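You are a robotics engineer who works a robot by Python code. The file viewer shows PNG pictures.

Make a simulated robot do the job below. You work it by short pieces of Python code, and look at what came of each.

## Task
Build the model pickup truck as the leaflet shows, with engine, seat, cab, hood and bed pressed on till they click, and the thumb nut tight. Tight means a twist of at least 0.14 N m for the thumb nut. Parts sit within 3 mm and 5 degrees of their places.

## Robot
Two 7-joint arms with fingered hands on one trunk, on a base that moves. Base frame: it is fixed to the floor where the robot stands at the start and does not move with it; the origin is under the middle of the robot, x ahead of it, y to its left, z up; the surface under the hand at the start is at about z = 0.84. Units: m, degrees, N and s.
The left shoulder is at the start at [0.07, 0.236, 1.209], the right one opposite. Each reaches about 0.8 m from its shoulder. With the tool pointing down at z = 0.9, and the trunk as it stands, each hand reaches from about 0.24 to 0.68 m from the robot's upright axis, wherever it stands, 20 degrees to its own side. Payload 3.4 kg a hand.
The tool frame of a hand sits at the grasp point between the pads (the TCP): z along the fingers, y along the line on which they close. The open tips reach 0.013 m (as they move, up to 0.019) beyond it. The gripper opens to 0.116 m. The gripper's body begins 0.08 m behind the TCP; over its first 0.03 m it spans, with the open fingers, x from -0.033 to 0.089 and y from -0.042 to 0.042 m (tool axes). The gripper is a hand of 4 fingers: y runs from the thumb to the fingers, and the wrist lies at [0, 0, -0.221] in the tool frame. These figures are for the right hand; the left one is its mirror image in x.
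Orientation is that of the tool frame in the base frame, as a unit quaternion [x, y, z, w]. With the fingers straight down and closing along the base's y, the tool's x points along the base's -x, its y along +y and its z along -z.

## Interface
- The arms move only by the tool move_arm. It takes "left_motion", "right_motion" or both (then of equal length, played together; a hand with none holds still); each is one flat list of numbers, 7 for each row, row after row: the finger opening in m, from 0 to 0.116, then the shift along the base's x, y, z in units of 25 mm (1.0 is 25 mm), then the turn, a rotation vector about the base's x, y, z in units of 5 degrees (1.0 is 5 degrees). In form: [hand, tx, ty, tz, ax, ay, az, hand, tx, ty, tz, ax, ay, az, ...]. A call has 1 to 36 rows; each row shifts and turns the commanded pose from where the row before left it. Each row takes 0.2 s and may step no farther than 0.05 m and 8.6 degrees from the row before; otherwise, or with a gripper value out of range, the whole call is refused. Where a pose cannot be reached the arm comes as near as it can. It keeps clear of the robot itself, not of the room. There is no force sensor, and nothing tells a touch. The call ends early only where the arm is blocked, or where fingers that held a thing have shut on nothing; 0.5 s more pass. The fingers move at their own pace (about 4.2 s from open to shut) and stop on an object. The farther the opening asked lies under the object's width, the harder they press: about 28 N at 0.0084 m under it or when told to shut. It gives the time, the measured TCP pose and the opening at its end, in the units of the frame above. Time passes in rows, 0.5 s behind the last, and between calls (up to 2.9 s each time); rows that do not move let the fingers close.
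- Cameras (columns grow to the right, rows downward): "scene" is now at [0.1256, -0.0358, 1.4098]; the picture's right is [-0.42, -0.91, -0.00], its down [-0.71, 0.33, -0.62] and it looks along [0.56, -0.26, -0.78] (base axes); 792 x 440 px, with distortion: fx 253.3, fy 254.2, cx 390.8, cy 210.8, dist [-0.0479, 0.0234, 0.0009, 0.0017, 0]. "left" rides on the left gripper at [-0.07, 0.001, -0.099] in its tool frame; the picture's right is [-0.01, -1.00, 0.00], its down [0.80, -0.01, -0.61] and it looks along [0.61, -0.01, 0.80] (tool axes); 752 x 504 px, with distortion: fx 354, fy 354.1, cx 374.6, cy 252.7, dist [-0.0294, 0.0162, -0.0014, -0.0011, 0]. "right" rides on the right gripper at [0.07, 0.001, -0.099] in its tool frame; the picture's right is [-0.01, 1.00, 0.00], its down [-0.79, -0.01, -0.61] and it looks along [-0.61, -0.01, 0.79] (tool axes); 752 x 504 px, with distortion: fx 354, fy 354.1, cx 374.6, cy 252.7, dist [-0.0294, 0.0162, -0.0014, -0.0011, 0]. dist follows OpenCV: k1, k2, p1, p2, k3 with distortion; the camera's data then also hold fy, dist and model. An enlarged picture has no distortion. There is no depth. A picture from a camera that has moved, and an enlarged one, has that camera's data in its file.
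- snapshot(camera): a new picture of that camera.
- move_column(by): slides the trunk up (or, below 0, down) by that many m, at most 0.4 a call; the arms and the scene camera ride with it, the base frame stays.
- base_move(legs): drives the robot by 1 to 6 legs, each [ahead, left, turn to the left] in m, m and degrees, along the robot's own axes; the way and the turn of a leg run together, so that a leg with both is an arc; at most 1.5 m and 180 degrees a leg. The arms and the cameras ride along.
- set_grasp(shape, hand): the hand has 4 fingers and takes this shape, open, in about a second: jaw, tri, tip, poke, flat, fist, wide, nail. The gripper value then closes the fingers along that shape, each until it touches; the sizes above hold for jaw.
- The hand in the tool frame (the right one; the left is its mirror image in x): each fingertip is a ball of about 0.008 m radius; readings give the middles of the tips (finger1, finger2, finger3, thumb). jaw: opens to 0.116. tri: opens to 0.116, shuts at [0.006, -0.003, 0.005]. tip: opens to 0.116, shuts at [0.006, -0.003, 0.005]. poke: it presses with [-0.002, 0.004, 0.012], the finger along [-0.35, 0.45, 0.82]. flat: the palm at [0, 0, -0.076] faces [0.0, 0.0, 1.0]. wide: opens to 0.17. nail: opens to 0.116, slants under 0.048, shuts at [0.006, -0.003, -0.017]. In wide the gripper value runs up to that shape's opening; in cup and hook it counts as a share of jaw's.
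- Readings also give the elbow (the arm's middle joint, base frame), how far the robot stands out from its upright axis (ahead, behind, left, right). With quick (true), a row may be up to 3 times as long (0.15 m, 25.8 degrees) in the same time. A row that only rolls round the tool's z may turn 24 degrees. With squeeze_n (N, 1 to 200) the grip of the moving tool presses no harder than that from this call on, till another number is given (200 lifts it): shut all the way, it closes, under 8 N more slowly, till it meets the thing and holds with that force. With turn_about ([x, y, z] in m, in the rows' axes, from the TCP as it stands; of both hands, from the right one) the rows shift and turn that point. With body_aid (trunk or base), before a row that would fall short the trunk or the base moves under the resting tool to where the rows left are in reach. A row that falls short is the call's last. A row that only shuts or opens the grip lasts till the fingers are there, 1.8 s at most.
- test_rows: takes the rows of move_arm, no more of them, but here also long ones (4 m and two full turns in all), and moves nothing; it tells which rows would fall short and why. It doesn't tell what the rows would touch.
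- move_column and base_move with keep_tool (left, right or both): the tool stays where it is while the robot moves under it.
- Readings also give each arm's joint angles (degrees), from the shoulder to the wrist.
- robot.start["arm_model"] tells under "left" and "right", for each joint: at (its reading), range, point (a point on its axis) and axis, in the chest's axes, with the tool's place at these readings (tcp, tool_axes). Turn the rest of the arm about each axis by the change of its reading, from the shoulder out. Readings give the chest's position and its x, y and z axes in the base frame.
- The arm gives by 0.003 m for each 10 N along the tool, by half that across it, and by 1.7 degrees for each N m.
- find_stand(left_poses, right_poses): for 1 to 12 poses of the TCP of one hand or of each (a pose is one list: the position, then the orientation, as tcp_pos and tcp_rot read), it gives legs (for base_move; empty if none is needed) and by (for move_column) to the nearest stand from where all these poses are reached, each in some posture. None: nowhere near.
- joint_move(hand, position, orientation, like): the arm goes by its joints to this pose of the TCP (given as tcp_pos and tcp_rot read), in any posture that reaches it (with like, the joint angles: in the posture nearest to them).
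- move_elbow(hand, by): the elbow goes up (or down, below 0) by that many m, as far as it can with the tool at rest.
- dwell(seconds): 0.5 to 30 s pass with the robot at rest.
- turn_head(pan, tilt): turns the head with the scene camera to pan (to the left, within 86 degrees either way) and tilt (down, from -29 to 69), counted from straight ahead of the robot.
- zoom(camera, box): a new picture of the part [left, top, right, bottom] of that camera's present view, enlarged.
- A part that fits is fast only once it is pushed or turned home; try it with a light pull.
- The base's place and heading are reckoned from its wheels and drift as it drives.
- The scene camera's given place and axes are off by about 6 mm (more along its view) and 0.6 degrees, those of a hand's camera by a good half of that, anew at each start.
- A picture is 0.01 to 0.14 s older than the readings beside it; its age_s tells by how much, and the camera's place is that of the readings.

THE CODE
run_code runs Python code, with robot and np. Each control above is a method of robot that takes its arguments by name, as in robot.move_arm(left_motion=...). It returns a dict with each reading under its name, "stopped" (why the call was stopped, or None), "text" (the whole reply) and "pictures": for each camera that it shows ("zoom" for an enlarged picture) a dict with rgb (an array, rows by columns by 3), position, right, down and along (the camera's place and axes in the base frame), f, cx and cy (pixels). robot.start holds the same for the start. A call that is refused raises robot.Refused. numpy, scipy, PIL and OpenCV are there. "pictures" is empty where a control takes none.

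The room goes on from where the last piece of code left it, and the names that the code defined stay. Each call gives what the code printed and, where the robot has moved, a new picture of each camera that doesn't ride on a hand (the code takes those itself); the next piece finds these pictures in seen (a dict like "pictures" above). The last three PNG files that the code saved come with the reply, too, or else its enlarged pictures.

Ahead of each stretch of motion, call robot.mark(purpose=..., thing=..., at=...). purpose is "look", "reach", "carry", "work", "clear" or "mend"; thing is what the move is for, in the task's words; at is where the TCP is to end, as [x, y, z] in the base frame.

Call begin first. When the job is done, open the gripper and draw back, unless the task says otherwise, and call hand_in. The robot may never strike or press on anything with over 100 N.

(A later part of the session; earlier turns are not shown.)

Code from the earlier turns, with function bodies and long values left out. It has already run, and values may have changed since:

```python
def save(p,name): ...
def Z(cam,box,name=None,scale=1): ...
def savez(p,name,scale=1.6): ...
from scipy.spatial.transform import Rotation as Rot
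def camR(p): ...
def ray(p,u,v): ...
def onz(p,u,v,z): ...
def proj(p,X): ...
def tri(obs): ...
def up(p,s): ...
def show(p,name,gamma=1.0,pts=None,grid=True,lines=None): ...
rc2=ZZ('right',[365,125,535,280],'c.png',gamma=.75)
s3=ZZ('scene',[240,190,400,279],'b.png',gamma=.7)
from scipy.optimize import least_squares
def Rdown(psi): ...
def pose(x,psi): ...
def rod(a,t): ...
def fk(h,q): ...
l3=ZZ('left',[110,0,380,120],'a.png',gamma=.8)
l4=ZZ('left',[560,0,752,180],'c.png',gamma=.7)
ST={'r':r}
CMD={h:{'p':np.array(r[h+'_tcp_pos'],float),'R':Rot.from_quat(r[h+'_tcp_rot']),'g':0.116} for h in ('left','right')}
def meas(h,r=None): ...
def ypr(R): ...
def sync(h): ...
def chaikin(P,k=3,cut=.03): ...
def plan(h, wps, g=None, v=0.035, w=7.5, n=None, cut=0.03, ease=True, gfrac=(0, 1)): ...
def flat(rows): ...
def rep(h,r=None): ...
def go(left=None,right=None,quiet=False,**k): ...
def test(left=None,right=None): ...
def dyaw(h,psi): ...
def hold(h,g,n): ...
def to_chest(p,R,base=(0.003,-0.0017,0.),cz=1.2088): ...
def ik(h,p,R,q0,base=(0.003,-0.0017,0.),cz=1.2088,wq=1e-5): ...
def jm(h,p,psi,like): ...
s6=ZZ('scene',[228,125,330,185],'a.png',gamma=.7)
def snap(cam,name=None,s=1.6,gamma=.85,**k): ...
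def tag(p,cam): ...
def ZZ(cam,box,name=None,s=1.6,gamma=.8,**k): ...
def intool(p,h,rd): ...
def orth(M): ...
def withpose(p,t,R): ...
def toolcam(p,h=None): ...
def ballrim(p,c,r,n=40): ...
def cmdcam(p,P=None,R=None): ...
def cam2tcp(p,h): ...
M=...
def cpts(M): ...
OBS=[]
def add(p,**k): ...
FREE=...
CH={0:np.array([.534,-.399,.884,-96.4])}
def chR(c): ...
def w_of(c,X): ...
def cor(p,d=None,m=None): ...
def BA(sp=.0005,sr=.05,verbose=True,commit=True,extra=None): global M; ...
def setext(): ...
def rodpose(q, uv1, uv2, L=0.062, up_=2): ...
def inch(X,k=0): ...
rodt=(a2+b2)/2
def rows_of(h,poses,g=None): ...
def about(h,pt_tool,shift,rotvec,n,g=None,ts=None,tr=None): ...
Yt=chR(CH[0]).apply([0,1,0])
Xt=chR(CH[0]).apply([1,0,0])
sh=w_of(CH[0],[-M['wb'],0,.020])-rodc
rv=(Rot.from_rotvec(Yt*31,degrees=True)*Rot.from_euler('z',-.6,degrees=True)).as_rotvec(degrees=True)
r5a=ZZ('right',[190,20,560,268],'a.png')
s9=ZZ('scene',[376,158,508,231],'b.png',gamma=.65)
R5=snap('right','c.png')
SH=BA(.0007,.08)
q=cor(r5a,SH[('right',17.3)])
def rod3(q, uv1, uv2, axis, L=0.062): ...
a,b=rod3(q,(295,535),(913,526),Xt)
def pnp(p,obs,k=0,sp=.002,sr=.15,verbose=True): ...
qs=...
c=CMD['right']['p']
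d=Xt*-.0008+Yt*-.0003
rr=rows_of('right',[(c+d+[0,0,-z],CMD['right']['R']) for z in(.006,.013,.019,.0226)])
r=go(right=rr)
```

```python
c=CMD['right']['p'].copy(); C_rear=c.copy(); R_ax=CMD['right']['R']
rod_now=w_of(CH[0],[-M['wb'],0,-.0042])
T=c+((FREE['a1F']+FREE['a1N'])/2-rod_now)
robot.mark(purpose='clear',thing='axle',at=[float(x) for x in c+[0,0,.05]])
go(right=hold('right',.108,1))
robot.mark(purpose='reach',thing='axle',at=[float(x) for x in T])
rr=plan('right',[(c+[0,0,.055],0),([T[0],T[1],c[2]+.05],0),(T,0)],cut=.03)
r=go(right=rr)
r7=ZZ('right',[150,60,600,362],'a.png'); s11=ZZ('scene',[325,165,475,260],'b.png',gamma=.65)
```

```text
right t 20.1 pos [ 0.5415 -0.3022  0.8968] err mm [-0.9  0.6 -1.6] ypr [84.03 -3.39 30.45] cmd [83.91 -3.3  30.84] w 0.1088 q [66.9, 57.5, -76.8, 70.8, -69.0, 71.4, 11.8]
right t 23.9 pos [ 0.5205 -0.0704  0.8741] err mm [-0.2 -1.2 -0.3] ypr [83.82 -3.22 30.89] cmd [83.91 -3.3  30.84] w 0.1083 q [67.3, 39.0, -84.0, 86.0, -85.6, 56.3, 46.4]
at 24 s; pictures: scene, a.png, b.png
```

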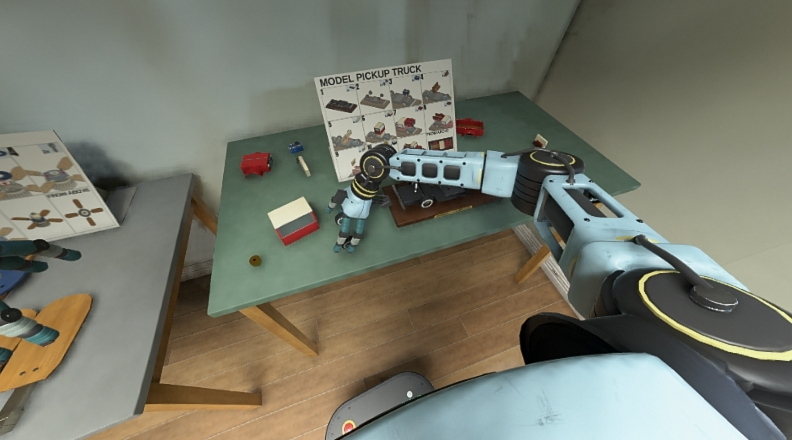

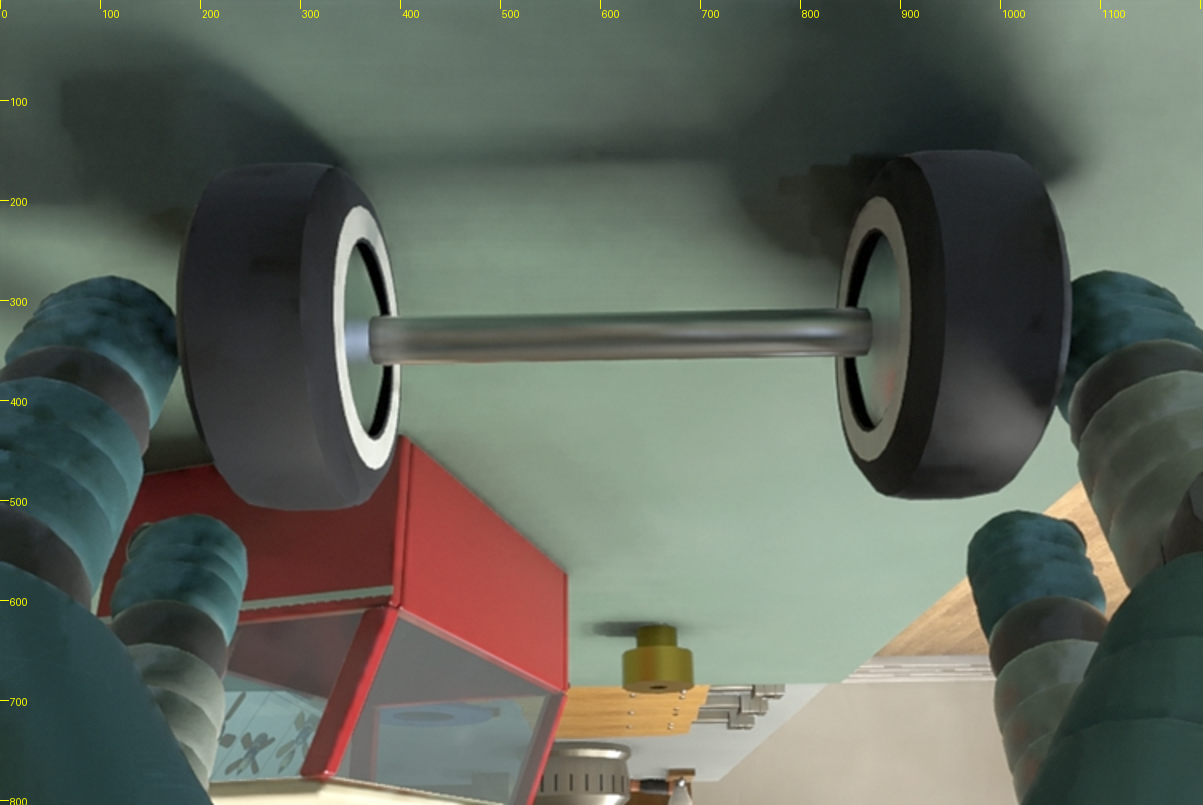

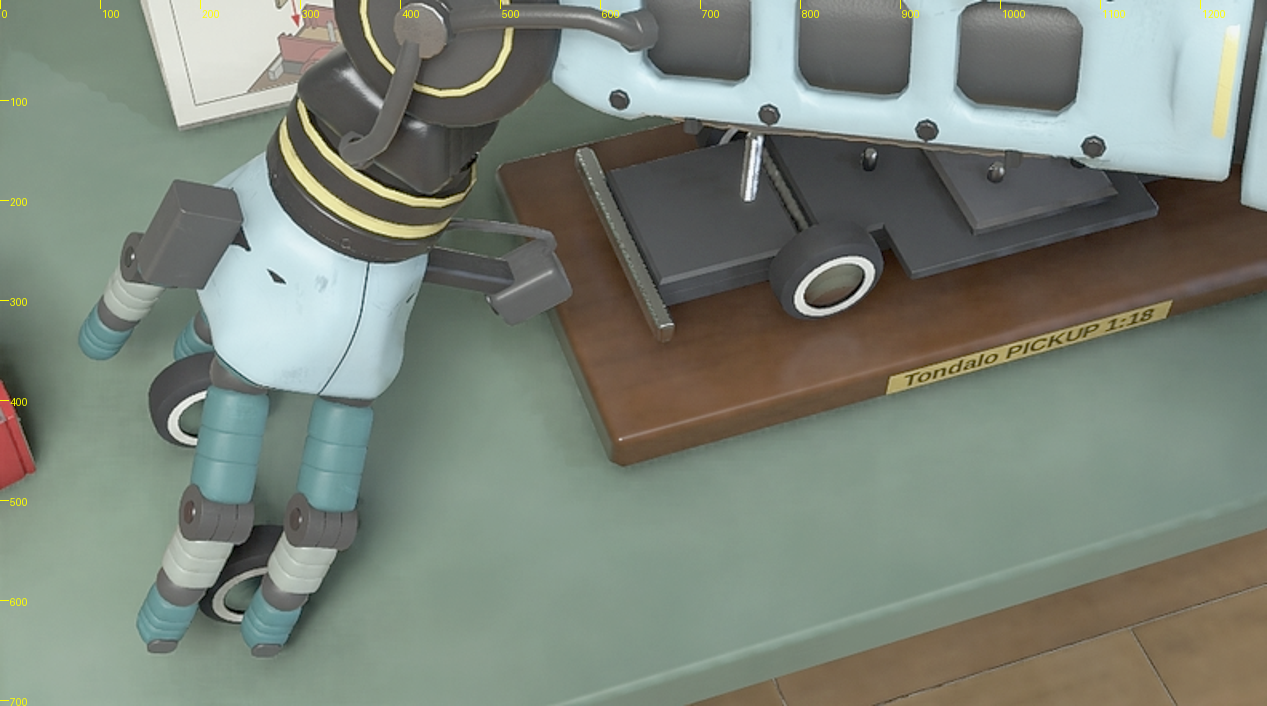

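```python
rnut=ZZ('right',[335,265,460,349],'c.png')
a,b=rodpose(toolcam(r7),(372,341),(870,331)); print('tool',a,b)
go(right=hold('right',.087,1))
c=CMD['right']['p'].copy(); T=C_rear+Xt*2*M['wb']
robot.mark(purpose='carry',thing='axle',at=[float(x) for x in T])
zc=C_rear[2]+.085
rr=plan('right',[([c[0],c[1]-.02,zc],0),([T[0],T[1]+.01,zc],0),(T+[0,0,.026],0)],cut=.04)
print(len(rr)); r=go(right=rr); print(r['right_fingertips'])
r8=ZZ('right',[170,0,580,275],'a.png'); s12=ZZ('scene',[400,150,520,217],'b.png',gamma=.65)
```

```text
tool [ 0.0189 -0.0279  0.0064] [0.0197 0.0341 0.0064]
right t 25.6 pos [ 0.5204 -0.0704  0.8739] err mm [-0.3 -1.2 -0.5] ypr [83.82 -3.22 30.89] cmd [83.91 -3.3  30.84] w 0.0736 q [67.3, 39.1, -84.0, 86.0, -85.6, 56.3, 46.4]
17
right t 29.9 pos [ 0.525  -0.4635  0.9247] err mm [ 0.5 -2.   0.3] ypr [84.01 -3.32 30.54] cmd [83.91 -3.3  30.84] w 0.0853 q [71.2, 57.0, -74.2, 38.6, -66.2, 89.5, -14.7]
[[0.0195, 0.0539, 0.0042], [-0.0193, 0.0434, 0.0051], [-0.0193, -0.0435, 0.0055], [0.0185, -0.0543, 0.0045]]
at 30 s; pictures: scene, c.png, a.png, b.png
```

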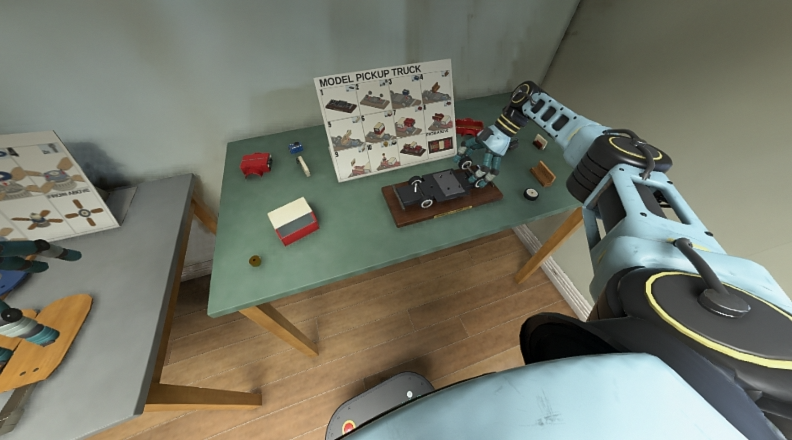

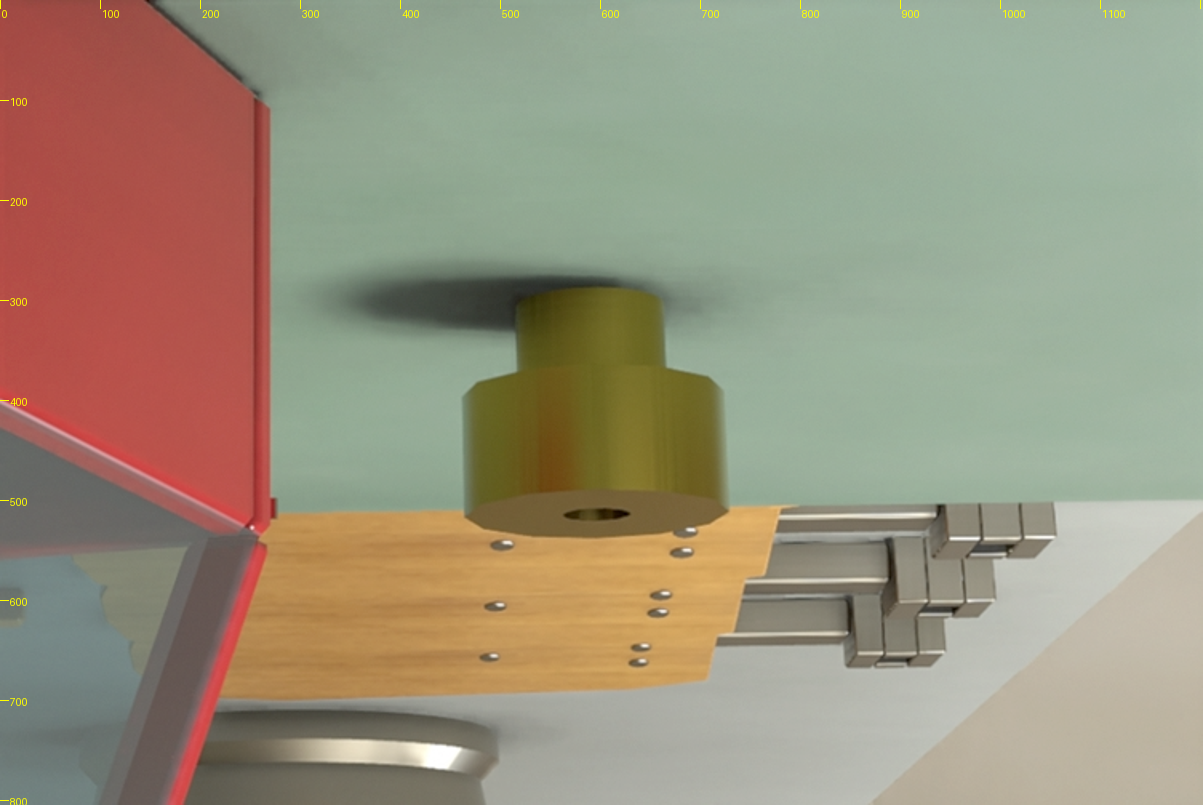

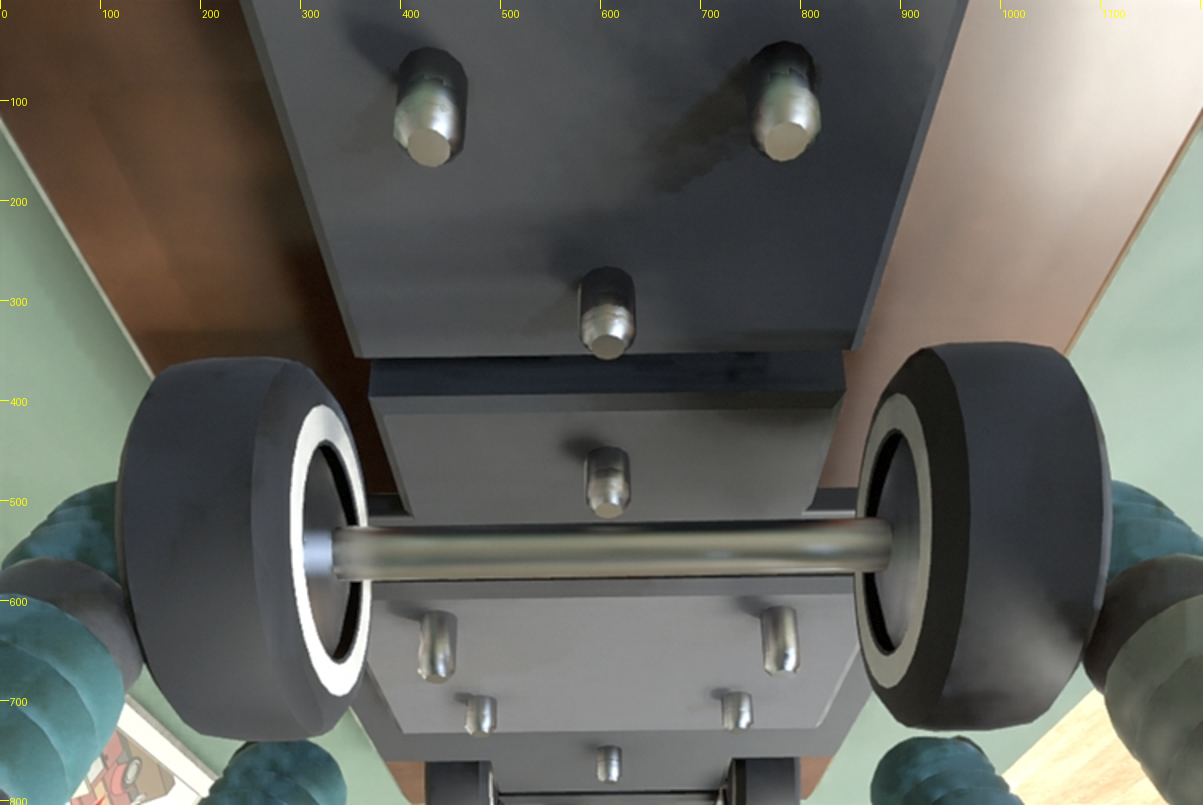

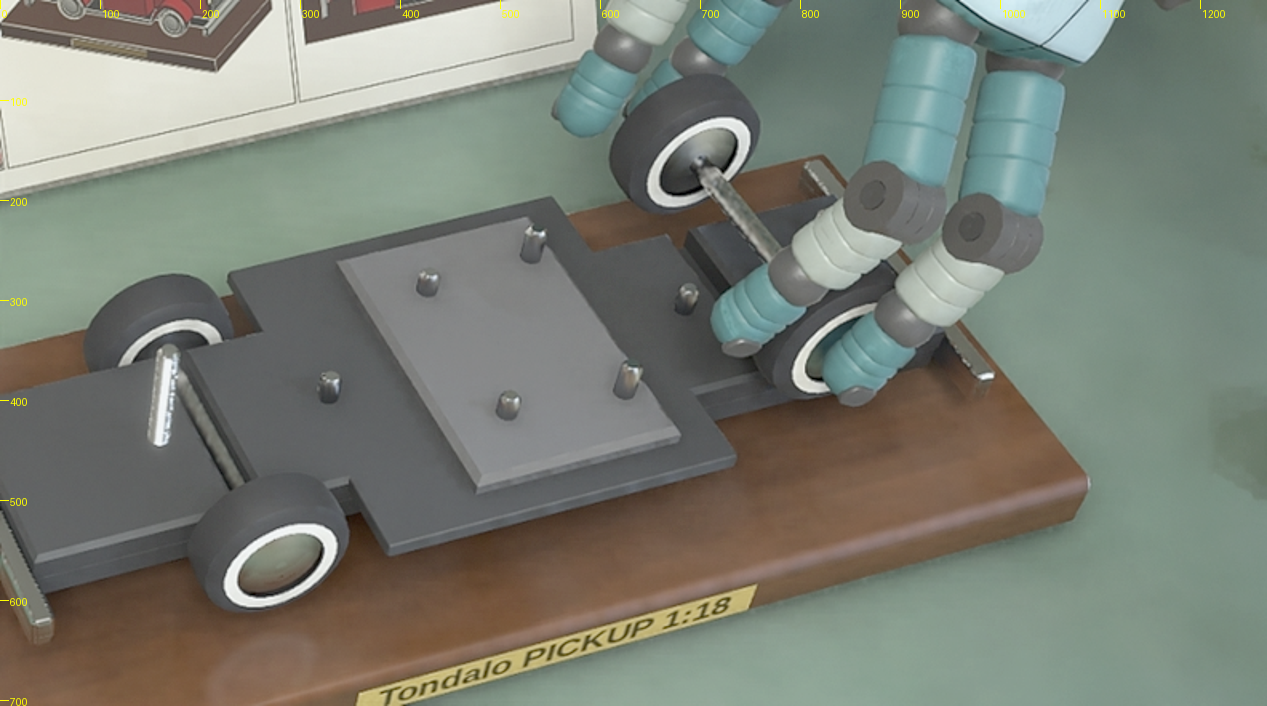

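```python
add(r8,hoodF=(428,147),hoodN=(786,141),engF=(608,346),engR=(608,509),dashF=(436,677),dashN=(783,672),seatF=(480,732),seatN=(738,728),bedpin=(610,780),fgFfT=(355,358),fgNfT=(859,349),fgFrT=(369,397),fgNrT=(846,389))
add(s12,stud=(169,349),bedpin=(331,376),seatF=(429,273),seatN=(510,395),dashF=(536,228),dashN=(632,364),engR=(689,287),plRN=(389,547),plFN=(735,456),plRF=(228,273),plFF=(553,197))
FREE['nut']=np.array([.526,.147,.862]); add(s3,nut=(111,552)); add(l3,nut=(196,339.5)); add(rnut,nut=(596.5,514)); add(r7,a1F=(372,341),a1N=(870,331))
SH=BA(.0007,.08); setext()
q=cor(r8,SH[('right',r8['t'])]); qs=cor(s12,SH[('scene',s12['t'])])
a,b=rod3(q,(334,554),(890,545),Xt); print(inch(a),inch(b))
X,e=tri([(q,334,554),(qs,703,168)]); print(inch(X),e)
```

```text
cost 86.8 rms px 1.01 n 131
{'wb': np.float64(79.82), 'gw': np.float64(3.5), 'hw': np.float64(29.8), 'ch': np.float64(1.41), 'gd': np.float64(7.16), 'xr': np.float64(-51.67), 'xf': np.float64(51.3), 'pw': np.float64(54.35), 'bedx': np.float64(-45.14), 'pinz': np.float64(7.72), 'studx': np.float64(-94.8), 'studz': np.float64(33.81), 'e1': np.float64(64.68), 'e2': np.float64(94.51), 'hx': np.float64(117.97), 'hy': np.float64(15.0), 'dx': np.float64(29.77), 'dy': np.float64(27.9), 'dz': np.float64(15.55), 'sx': np.float64(-4.2), 'sy': np.float64(24.93), 'sz': np.float64(11.45), 'cr': np.float64(-22.48), 'cf': np.float64(38.24), 'cw': np.float64(44.8), 'cz': np.float64(4.02), 'rear': np.float64(-141.93), 'front': np.float64(131.38)}
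{'a1F': array([ 0.5482, -0.0885,  0.8596]), 'a1N': array([ 0.4875, -0.0821,  0.8596]), 'a2F': array([ 0.519 , -0.1631,  0.8596]), 'a2N': array([ 0.4576, -0.1563,  0.8596]), 'labR': array([ 0.4637, -0.3248,  0.8445]), 'labF': array([ 0.4497, -0.444 ,  0.8464]), 'nut': array([0.5281, 0.1473, 0.86  ])}
{0: array([  0.5311,  -0.3983,   0.887 , -96.3772])} {0: array([0.0008, 0.0007, 0.001 , 0.1001])}
scene [-1.09 -1.3  -0.5 ] [ 0.11  0.05 -0.19] sd [1.82 1.85 1.69] [0.14 0.15 0.11]
left [ 4.17 -0.75  1.37] [ 0.19  0.08 -0.16] sd [1.28 1.34 1.4 ] [0.2  0.15 0.13]
right [-0.89 -1.95 -1.86] [-0.39  0.23 -0.06] sd [0.78 0.84 0.91] [0.08 0.1  0.08]
('left', 0.0) [-0.02 -0.33 -0.12] [ 0.003 -0.016  0.014]
('right', 0.0) [-0.42  0.35  0.27] [-0.015  0.028  0.002]
('right', 7.6) [-0.22 -0.93 -0.2 ] [-0.041 -0.     0.091]
('right', 9.8) [-0.24  0.76 -0.16] [ 0.02   0.012 -0.059]
('right', 14.4) [-0.13  0.21 -0.2 ] [ 0.008 -0.022 -0.083]
('right', 17.3) [ 0.7   0.37 -0.53] [-0.025 -0.022  0.036]
('right', 23.9) [ 0.68 -0.17 -0.09] [ 0.023 -0.013  0.023]
('right', 29.9) [-0.37 -0.27  1.  ] [0.073 0.026 0.016]
('scene', 0.0) [0.05 0.16 0.08] [-0.001 -0.017 -0.014]
('scene', 29.9) [-0.03 -0.15 -0.06] [-0.004  0.016  0.017]
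[(('scene', 0.0, 'cfRN'), array([-3.3, -1.4])), (('right', 0.0, 'plFN'), array([-0.2, -3.6])), (('right', 14.4, 'rgFr'), array([-3.2,  0.8])), (('right', 7.6, 'a1F'), array([3. , 0.6]))]
[0.081  0.0308 0.0241] [ 0.081  -0.0312  0.024 ]
[0.0813 0.03   0.0236] [0.0009963904544595865, 0.0009963904544598964]
at 30 s; pictures: none, as the robot has not moved
```

```python
Yt=chR(CH[0]).apply([0,1,0]); Xt=chR(CH[0]).apply([1,0,0])
c=CMD['right']['p']; d=Xt*-.0012+Yt*.0003
rr=rows_of('right',[(c+d+[0,0,-z],CMD['right']['R']) for z in(.007,.016,.023,.028)])
r=go(right=rr); print(r['right_fingertips'])
r9=ZZ('right',[170,0,580,275],'a.png'); s13=ZZ('scene',[400,150,520,217],'b.png',gamma=.65)
```

```text
right t 32.1 pos [ 0.5253 -0.4604  0.8972] err mm [ 0.4 -0.1  0.8] ypr [84.03 -3.39 30.45] cmd [83.91 -3.3  30.84] w 0.0853 q [68.1, 55.3, -74.1, 36.7, -65.6, 86.9, -16.7]
[[0.0195, 0.0539, 0.0042], [-0.0193, 0.0434, 0.0051], [-0.0193, -0.0435, 0.0055], [0.0185, -0.0543, 0.0045]]
at 32 s; pictures: scene, a.png, b.png
```

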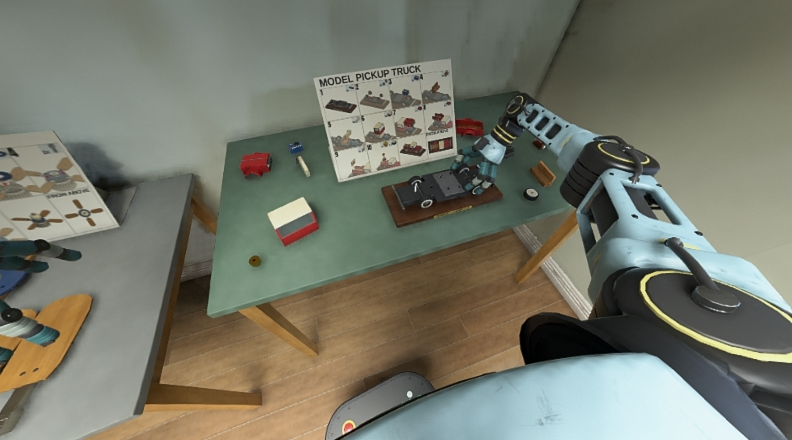

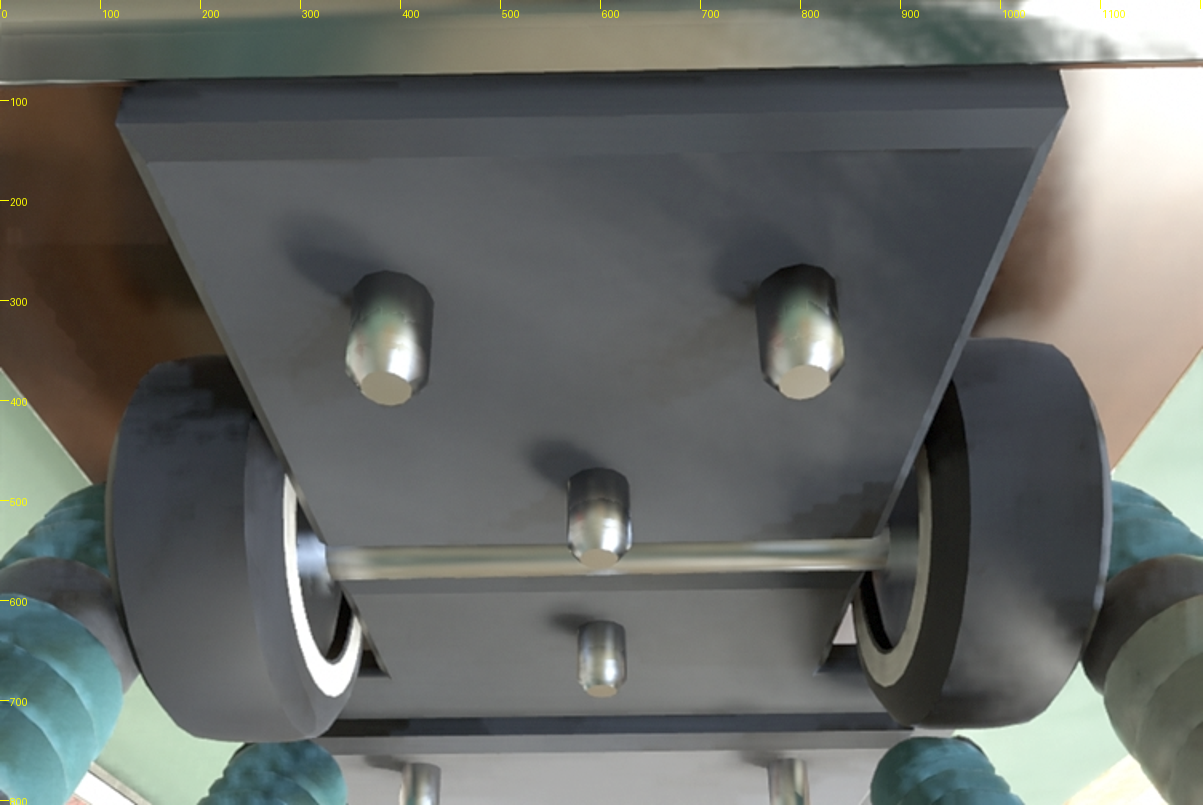

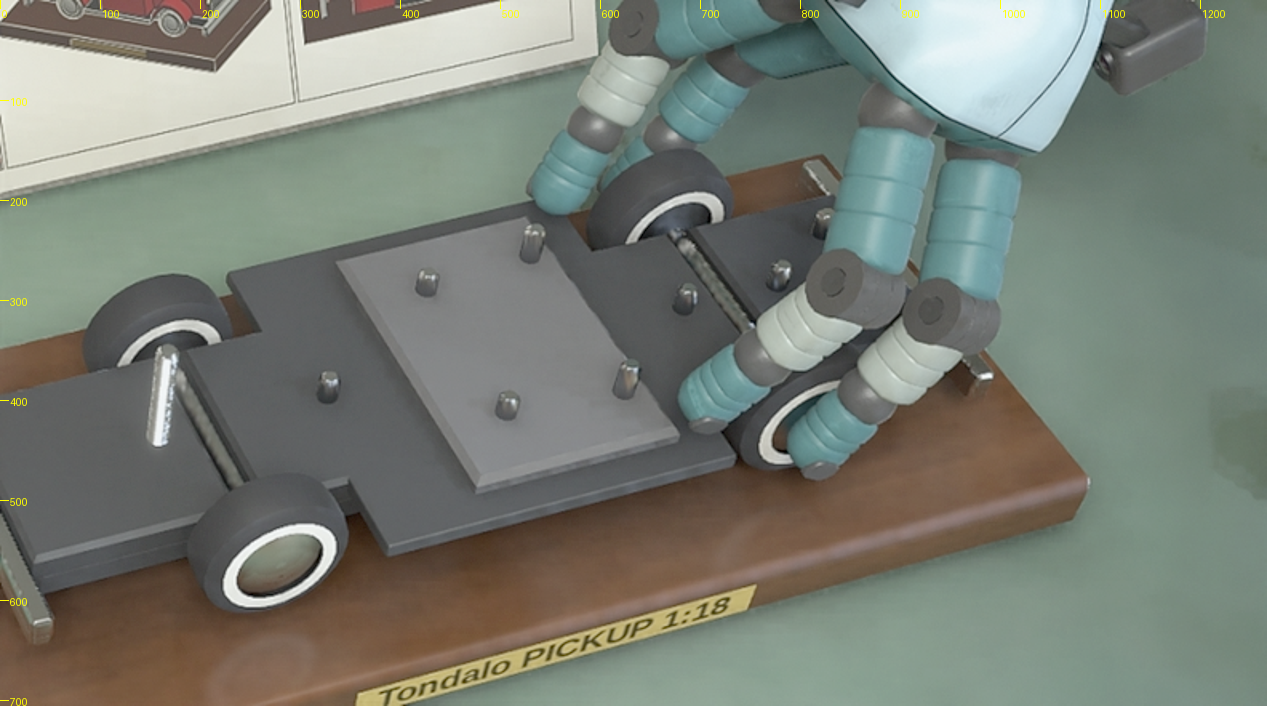

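```python
add(r9,hoodF=(386,388),hoodN=(804,382),engF=(600,559),engR=(602,690),frontF=(116,124),frontN=(1069,106))
def planc(h,wps,**k):
    rr=plan(h,wps,**k); n=len(rr); k.pop('n',None)
    while np.linalg.norm(rr[:,4:],axis=1).max()*5>8.3 or np.linalg.norm(rr[:,1:4],axis=1).max()*.025>.048:
        n+=1; rr=plan(h,wps,n=n,**k)
    return rr
def mark(p,t,at): robot.mark(purpose=p,thing=t,at=[float(round(x,4)) for x in at])
mark('clear','axle',[.37,-.40,1.02])
c=CMD['right']['p'].copy()
go(right=np.vstack([hold('right',.108,1),[[.108,0,0,.5,0,0,0],[.108,0,0,1.,0,0,0]]]),quiet=True) if False else None
pre=np.array([[.108,0,0,0,0,0,0],[.108,0,0,.5,0,0,0],[.108,0,0,1.1,0,0,0]])
def after(h,rows):
    import contextlib
    @contextlib.contextmanager
    def cm():
        old=dict(CMD[h])
        for row in rows:
            CMD[h]['p']=CMD[h]['p']+row[1:4]*.025; CMD[h]['R']=Rot.from_rotvec(row[4:7]*5,degrees=True)*CMD[h]['R']; CMD[h]['g']=row[0]
        try: yield
        finally: CMD[h].update(old)
    return cm()
with after('right',pre):
    rr=planc('right',[([.49,-.45,.99],-15),([.37,-.40,1.02],-68),Rdown(15)],w=6)
rr=np.vstack([pre,rr]); print(len(rr)); test(right=rr)
```

```text
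17
every row is in reach
right fingertips at the last pose, as now bent (base frame): [[0.337, -0.353, 1.016], [0.376, -0.353, 1.015], [0.399, -0.438, 1.015], [0.365, -0.457, 1.015]]
at 32 s; pictures: scene
```

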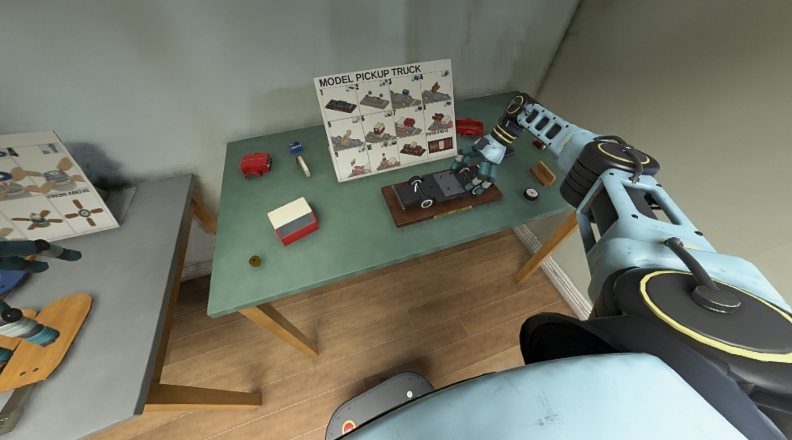

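```python
r=go(right=rr)
s14=ZZ('scene',[376,158,508,231],'a.png',gamma=.65)
R10=snap('right','b.png'); s15=ZZ('scene',[445,100,560,164],'c.png',gamma=.65)
zt=.8388
q=cor(s6)
for n,(u,v) in {'engFN':(788,345),'engRN':(926,302),'dashRN':(972,610),'dashFN':(1012,595),'hoodfendR':(246,626),'hoodfendF':(445,604)}.items(): print(n,onz(q,u,v,zt))
```

```text
right t 37.5 pos [ 0.3711 -0.4013  1.0213] err mm [ 1.1 -1.3  1.3] ypr [14.95  0.13  0.1 ] cmd [15.  0.  0.] w 0.1078 q [74.0, 92.9, -68.2, 119.2, -86.4, 94.7, 101.7]
engFN [ 0.9243 -0.0154  0.8388]
engRN [ 0.9276 -0.0588  0.8388]
dashRN [ 0.7837 -0.0396  0.8388]
dashFN [ 0.785  -0.0514  0.8388]
hoodfendR [0.8627 0.1477 0.8388]
hoodfendF [0.8486 0.0957 0.8388]
at 38 s; pictures: scene, a.png, b.png, c.png
```

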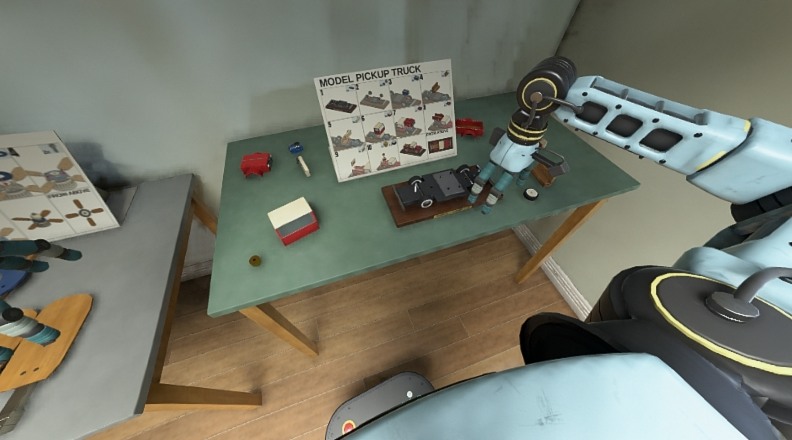

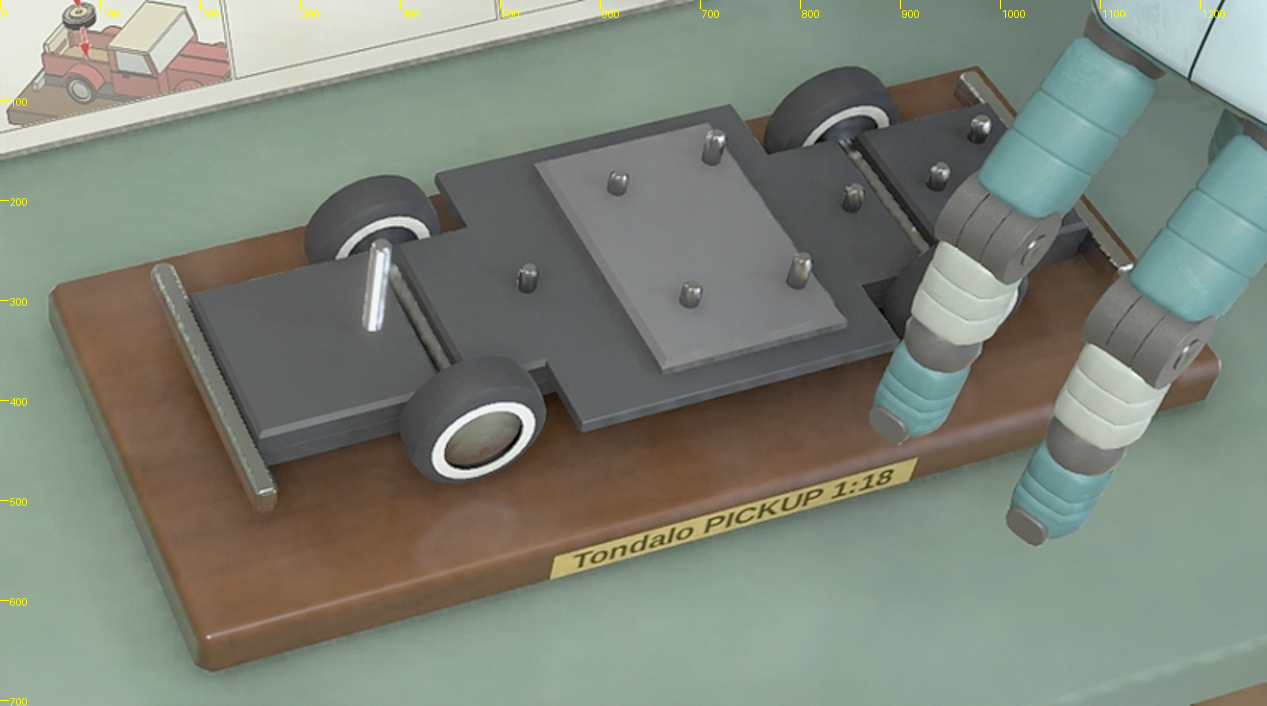

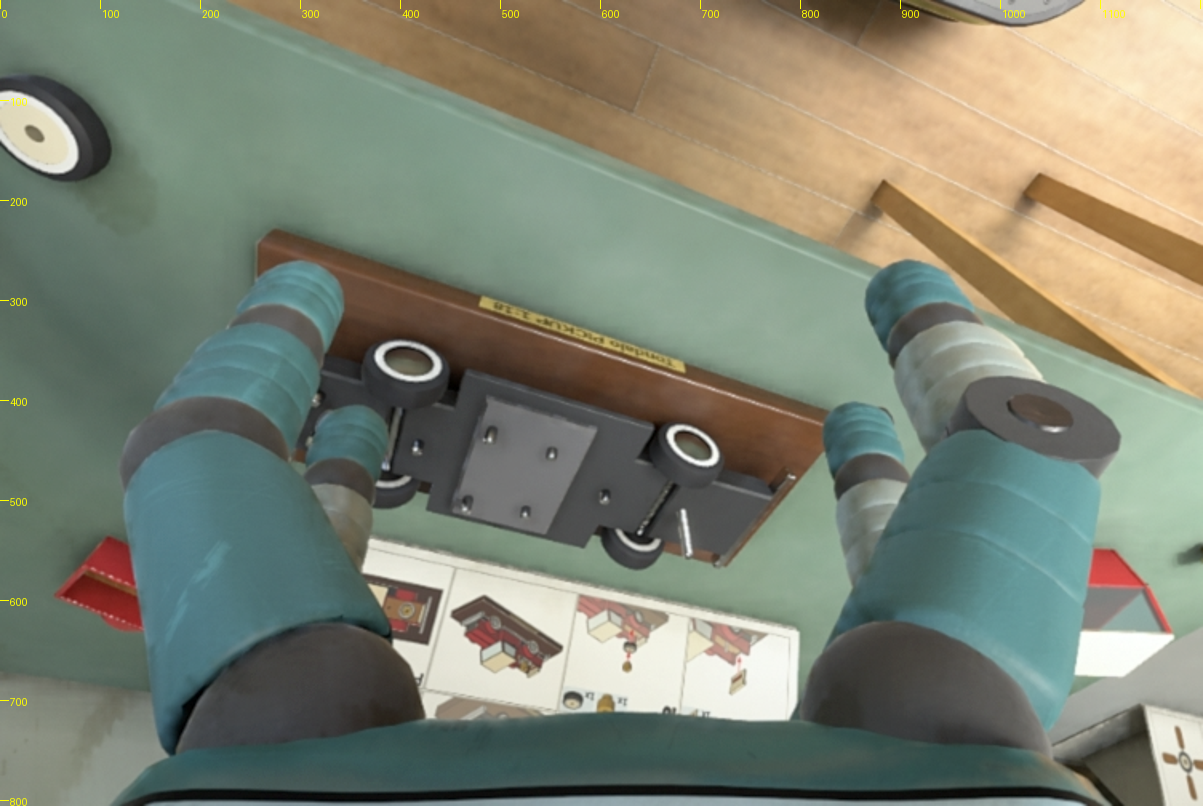

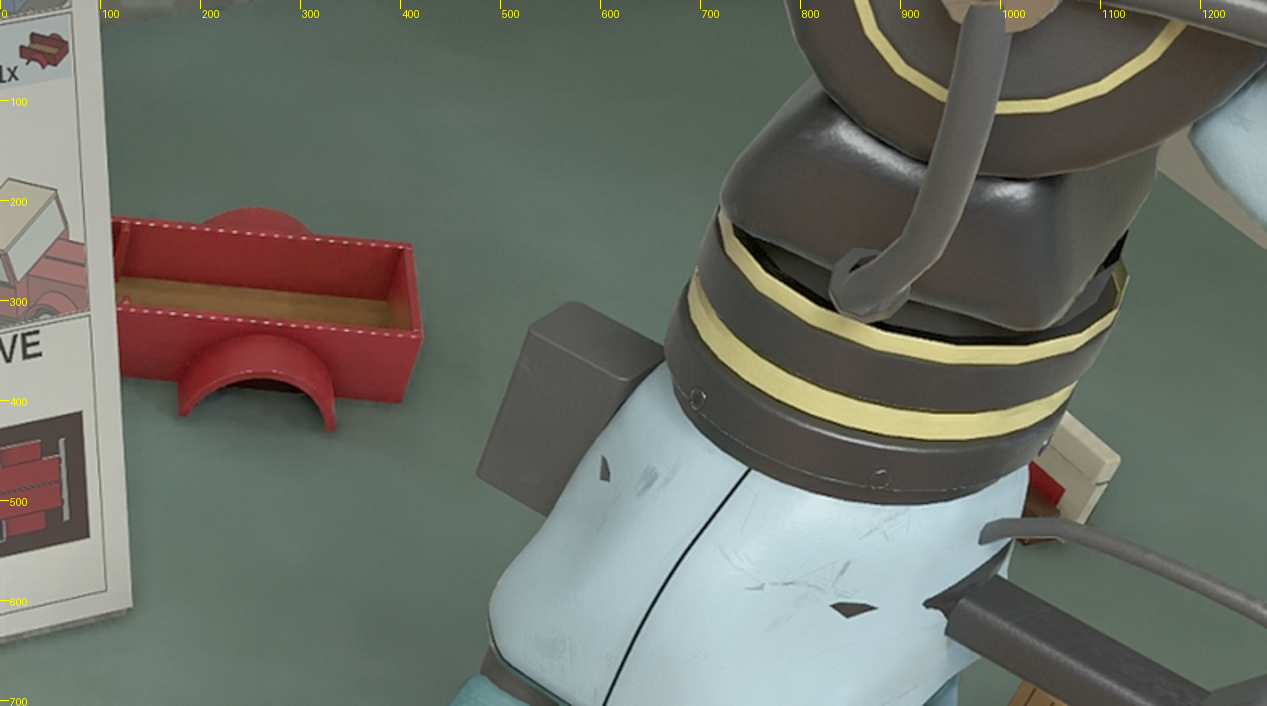

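```python
r10=ZZ('right',[215,170,515,371],'a.png',gamma=.7)
mark('reach','engine',[.941,-.036,.865])
def base_to(x,y,th,**k):
    x0,y0,t0=ST['r']['robot x, y, heading']; dt=th-t0
    d=Rot.from_euler('z',-(t0+dt/2),degrees=True).apply([x-x0,y-y0,0]); a=np.radians(dt)/2; d=d*(a/np.sin(a) if abs(a)>1e-6 else 1)
    r=robot.base_move(legs=[[float(d[0]),float(d[1]),float(dt)]],**k); ST['r']=r
    x1,y1,t1=r['robot x, y, heading']; Rz=Rot.from_euler('z',t1-t0,degrees=True)
    for h in('left','right'):
        if k.get('keep_tool') not in (h,'both'):
            CMD[h]['p']=Rz.apply(CMD[h]['p']-[x0,y0,0])+[x1,y1,0]; CMD[h]['R']=Rz*CMD[h]['R']
        rep(h)
    print(r['robot x, y, heading'],r['stopped']); return r
r=base_to(.30,-.25,-12)
L3=snap('left','b.png'); R11=snap('right','c.png')
```

```text
left t 40.6 pos [0.8164 0.0006 1.0594] err mm [ 2.2  8.2 -0.6] ypr [82.3  -0.09  0.08] cmd [82.5  0.  -0. ] w 0.1157 q [88.8, 72.7, -76.0, 103.4, -87.5, 102.5, 35.7]
right t 40.6 pos [ 0.5727 -0.7273  1.0206] err mm [1.1 5.  0.6] ypr [2.41 0.12 0.23] cmd [2.5 0.  0. ] w 0.1078 q [74.0, 92.9, -68.2, 119.3, -86.4, 94.6, 101.8]
[0.2994, -0.2614, -12.4] None
at 41 s; pictures: scene, a.png, b.png, c.png
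```

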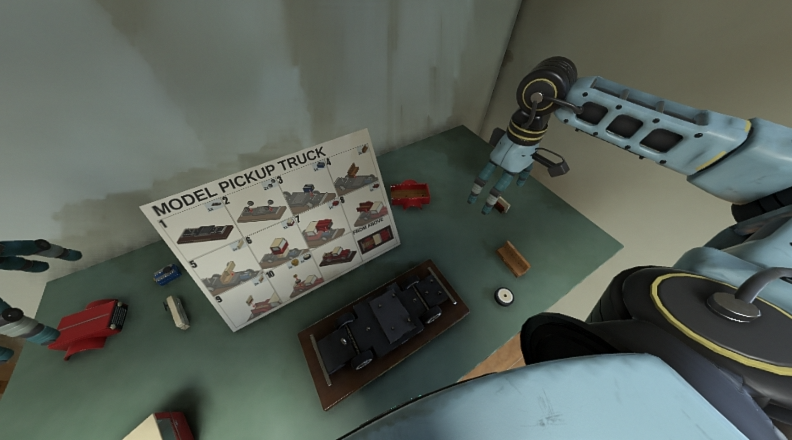

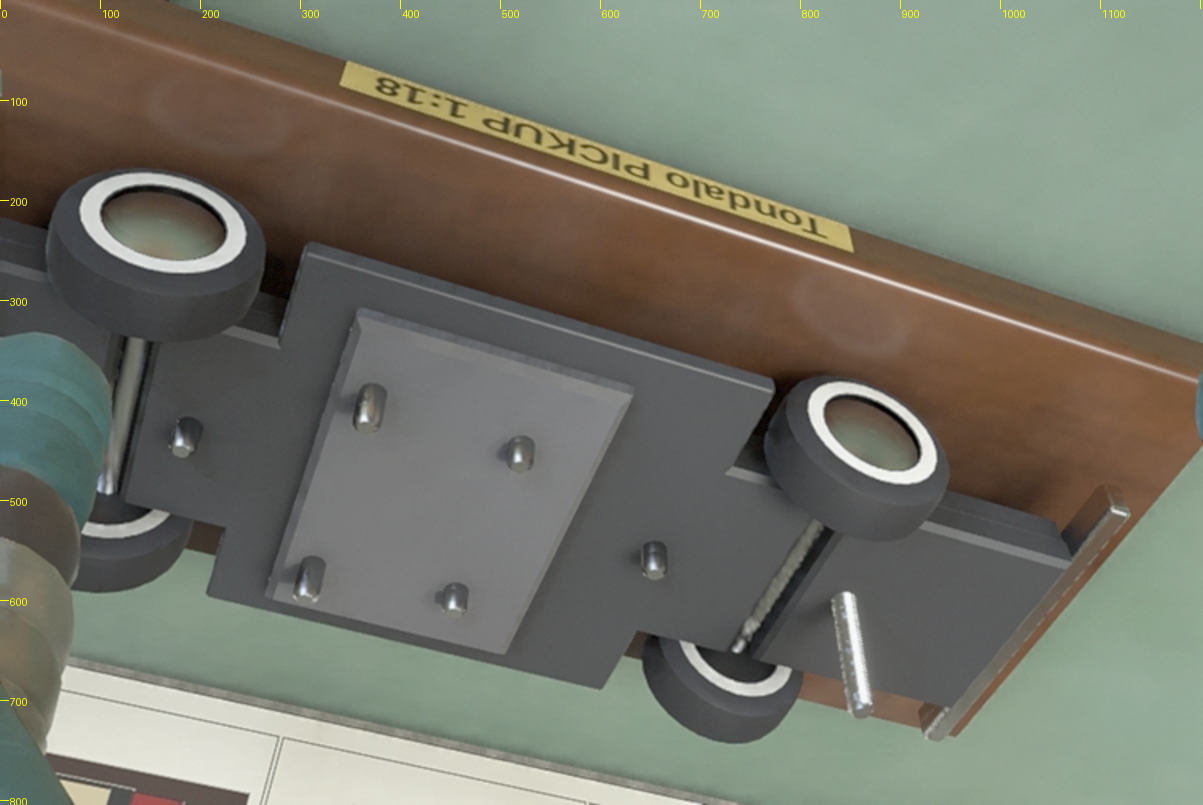

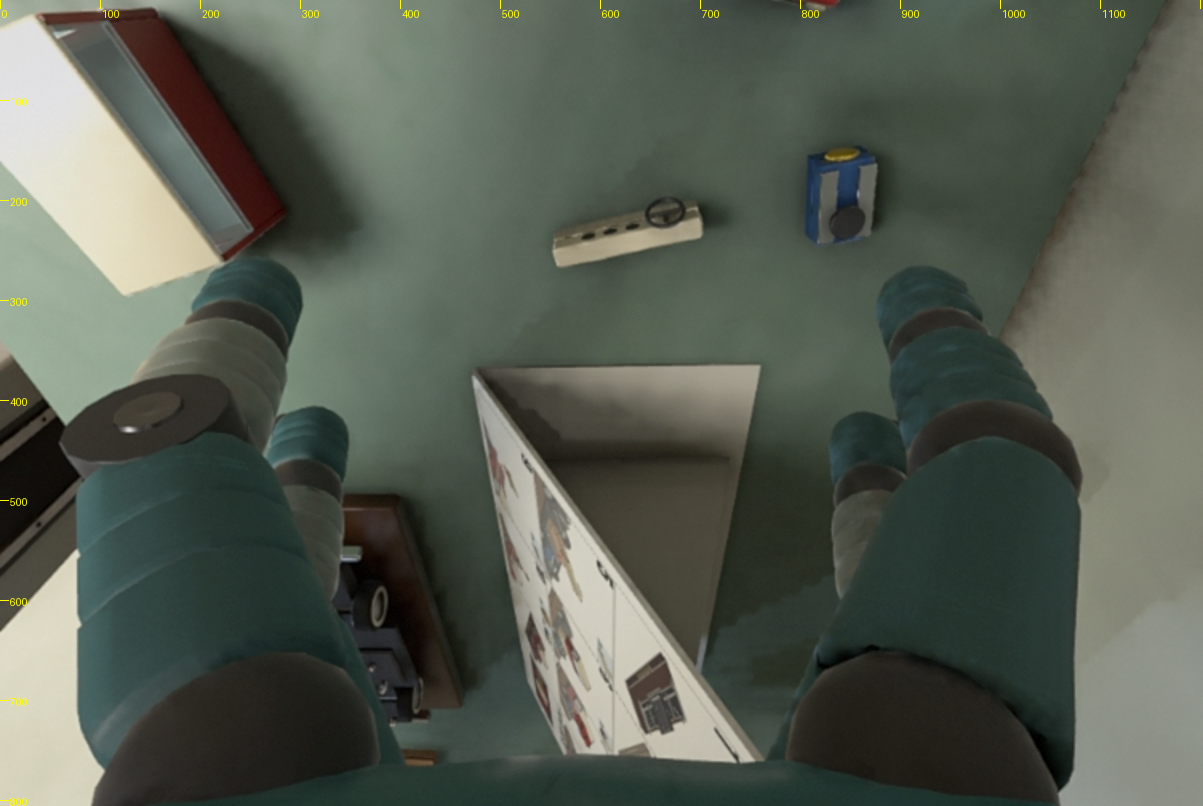

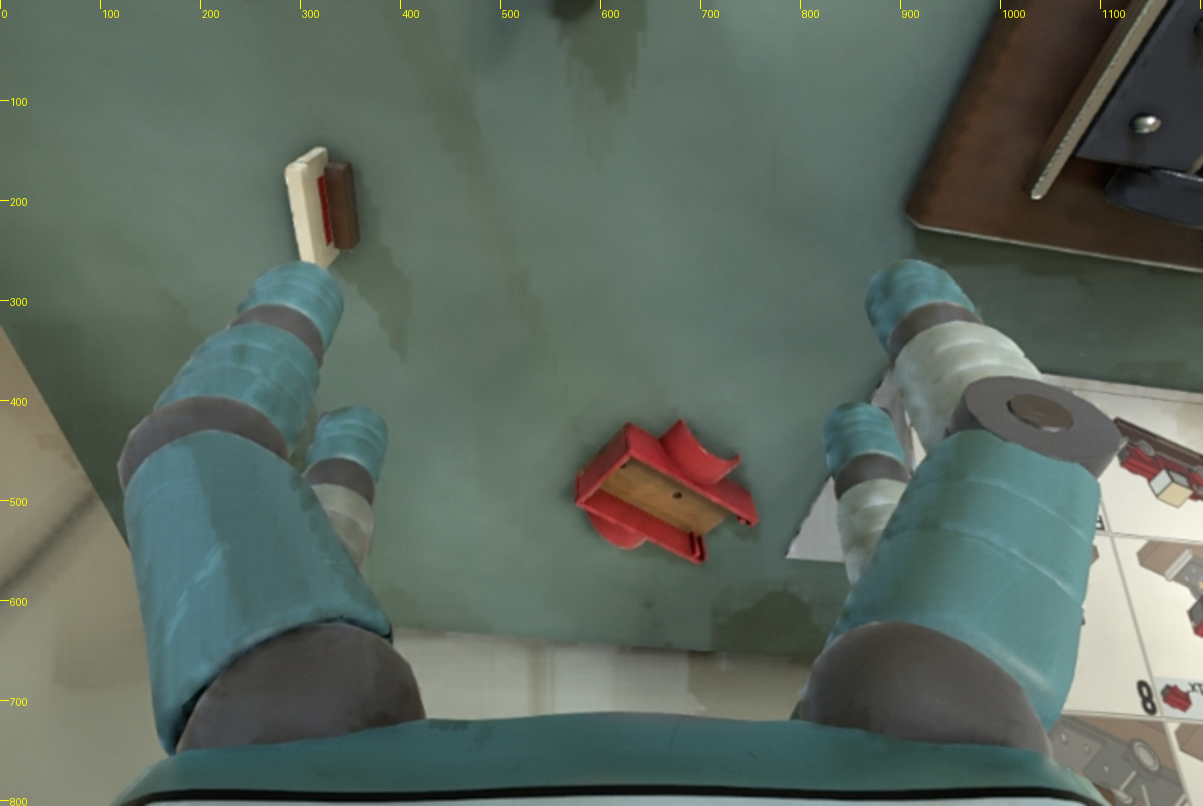

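```python
STAND=[1]
def tag(p,cam):
    p['cam']=cam; p['t']=ST['r']['time_s']; p['stand']=STAND[0]; p['rd']={k:v for k,v in ST['r'].items() if k not in('pictures','text')}
    if cam!='scene': p['cmd']=(CMD[cam]['p'].copy(),CMD[cam]['R'])
def resync(h,p):
    a,b=cam2tcp(p,h); m,mr=meas(h); print(h,a,ypr(b),m,ypr(mr))
    CMD[h]['p']=np.r_[(a+m)[:2]/2,CMD[h]['p'][2]]
    dy=((ypr(b)[0]+ypr(mr)[0])/2-ypr(CMD[h]['R'])[0]+180)%360-180; CMD[h]['R']=Rot.from_euler('z',dy,degrees=True)*CMD[h]['R']
resync('left',L3); resync('right',R11); L3['stand']=R11['stand']=1
l5=ZZ('left',[330,50,570,210],'a.png',gamma=.65)
s16=ZZ('scene',[30,250,230,365],'b.png',gamma=.55)
s17=ZZ('scene',[290,255,480,415],'c.png',gamma=.45)
r11a=ZZ('right',[340,245,510,360]); r11b=ZZ('right',[135,82,270,175])
```

```text
left [0.8142 0.0004 1.0601] [82.4324  0.0157  0.029 ] [0.8164 0.0006 1.0594] [82.2964 -0.0863  0.0754]
right [ 0.5727 -0.7261  1.0206] [2.3848 0.1693 0.0472] [ 0.5727 -0.7273  1.0206] [2.4058 0.1194 0.2267]
at 41 s; pictures: a.png, b.png, c.png
```

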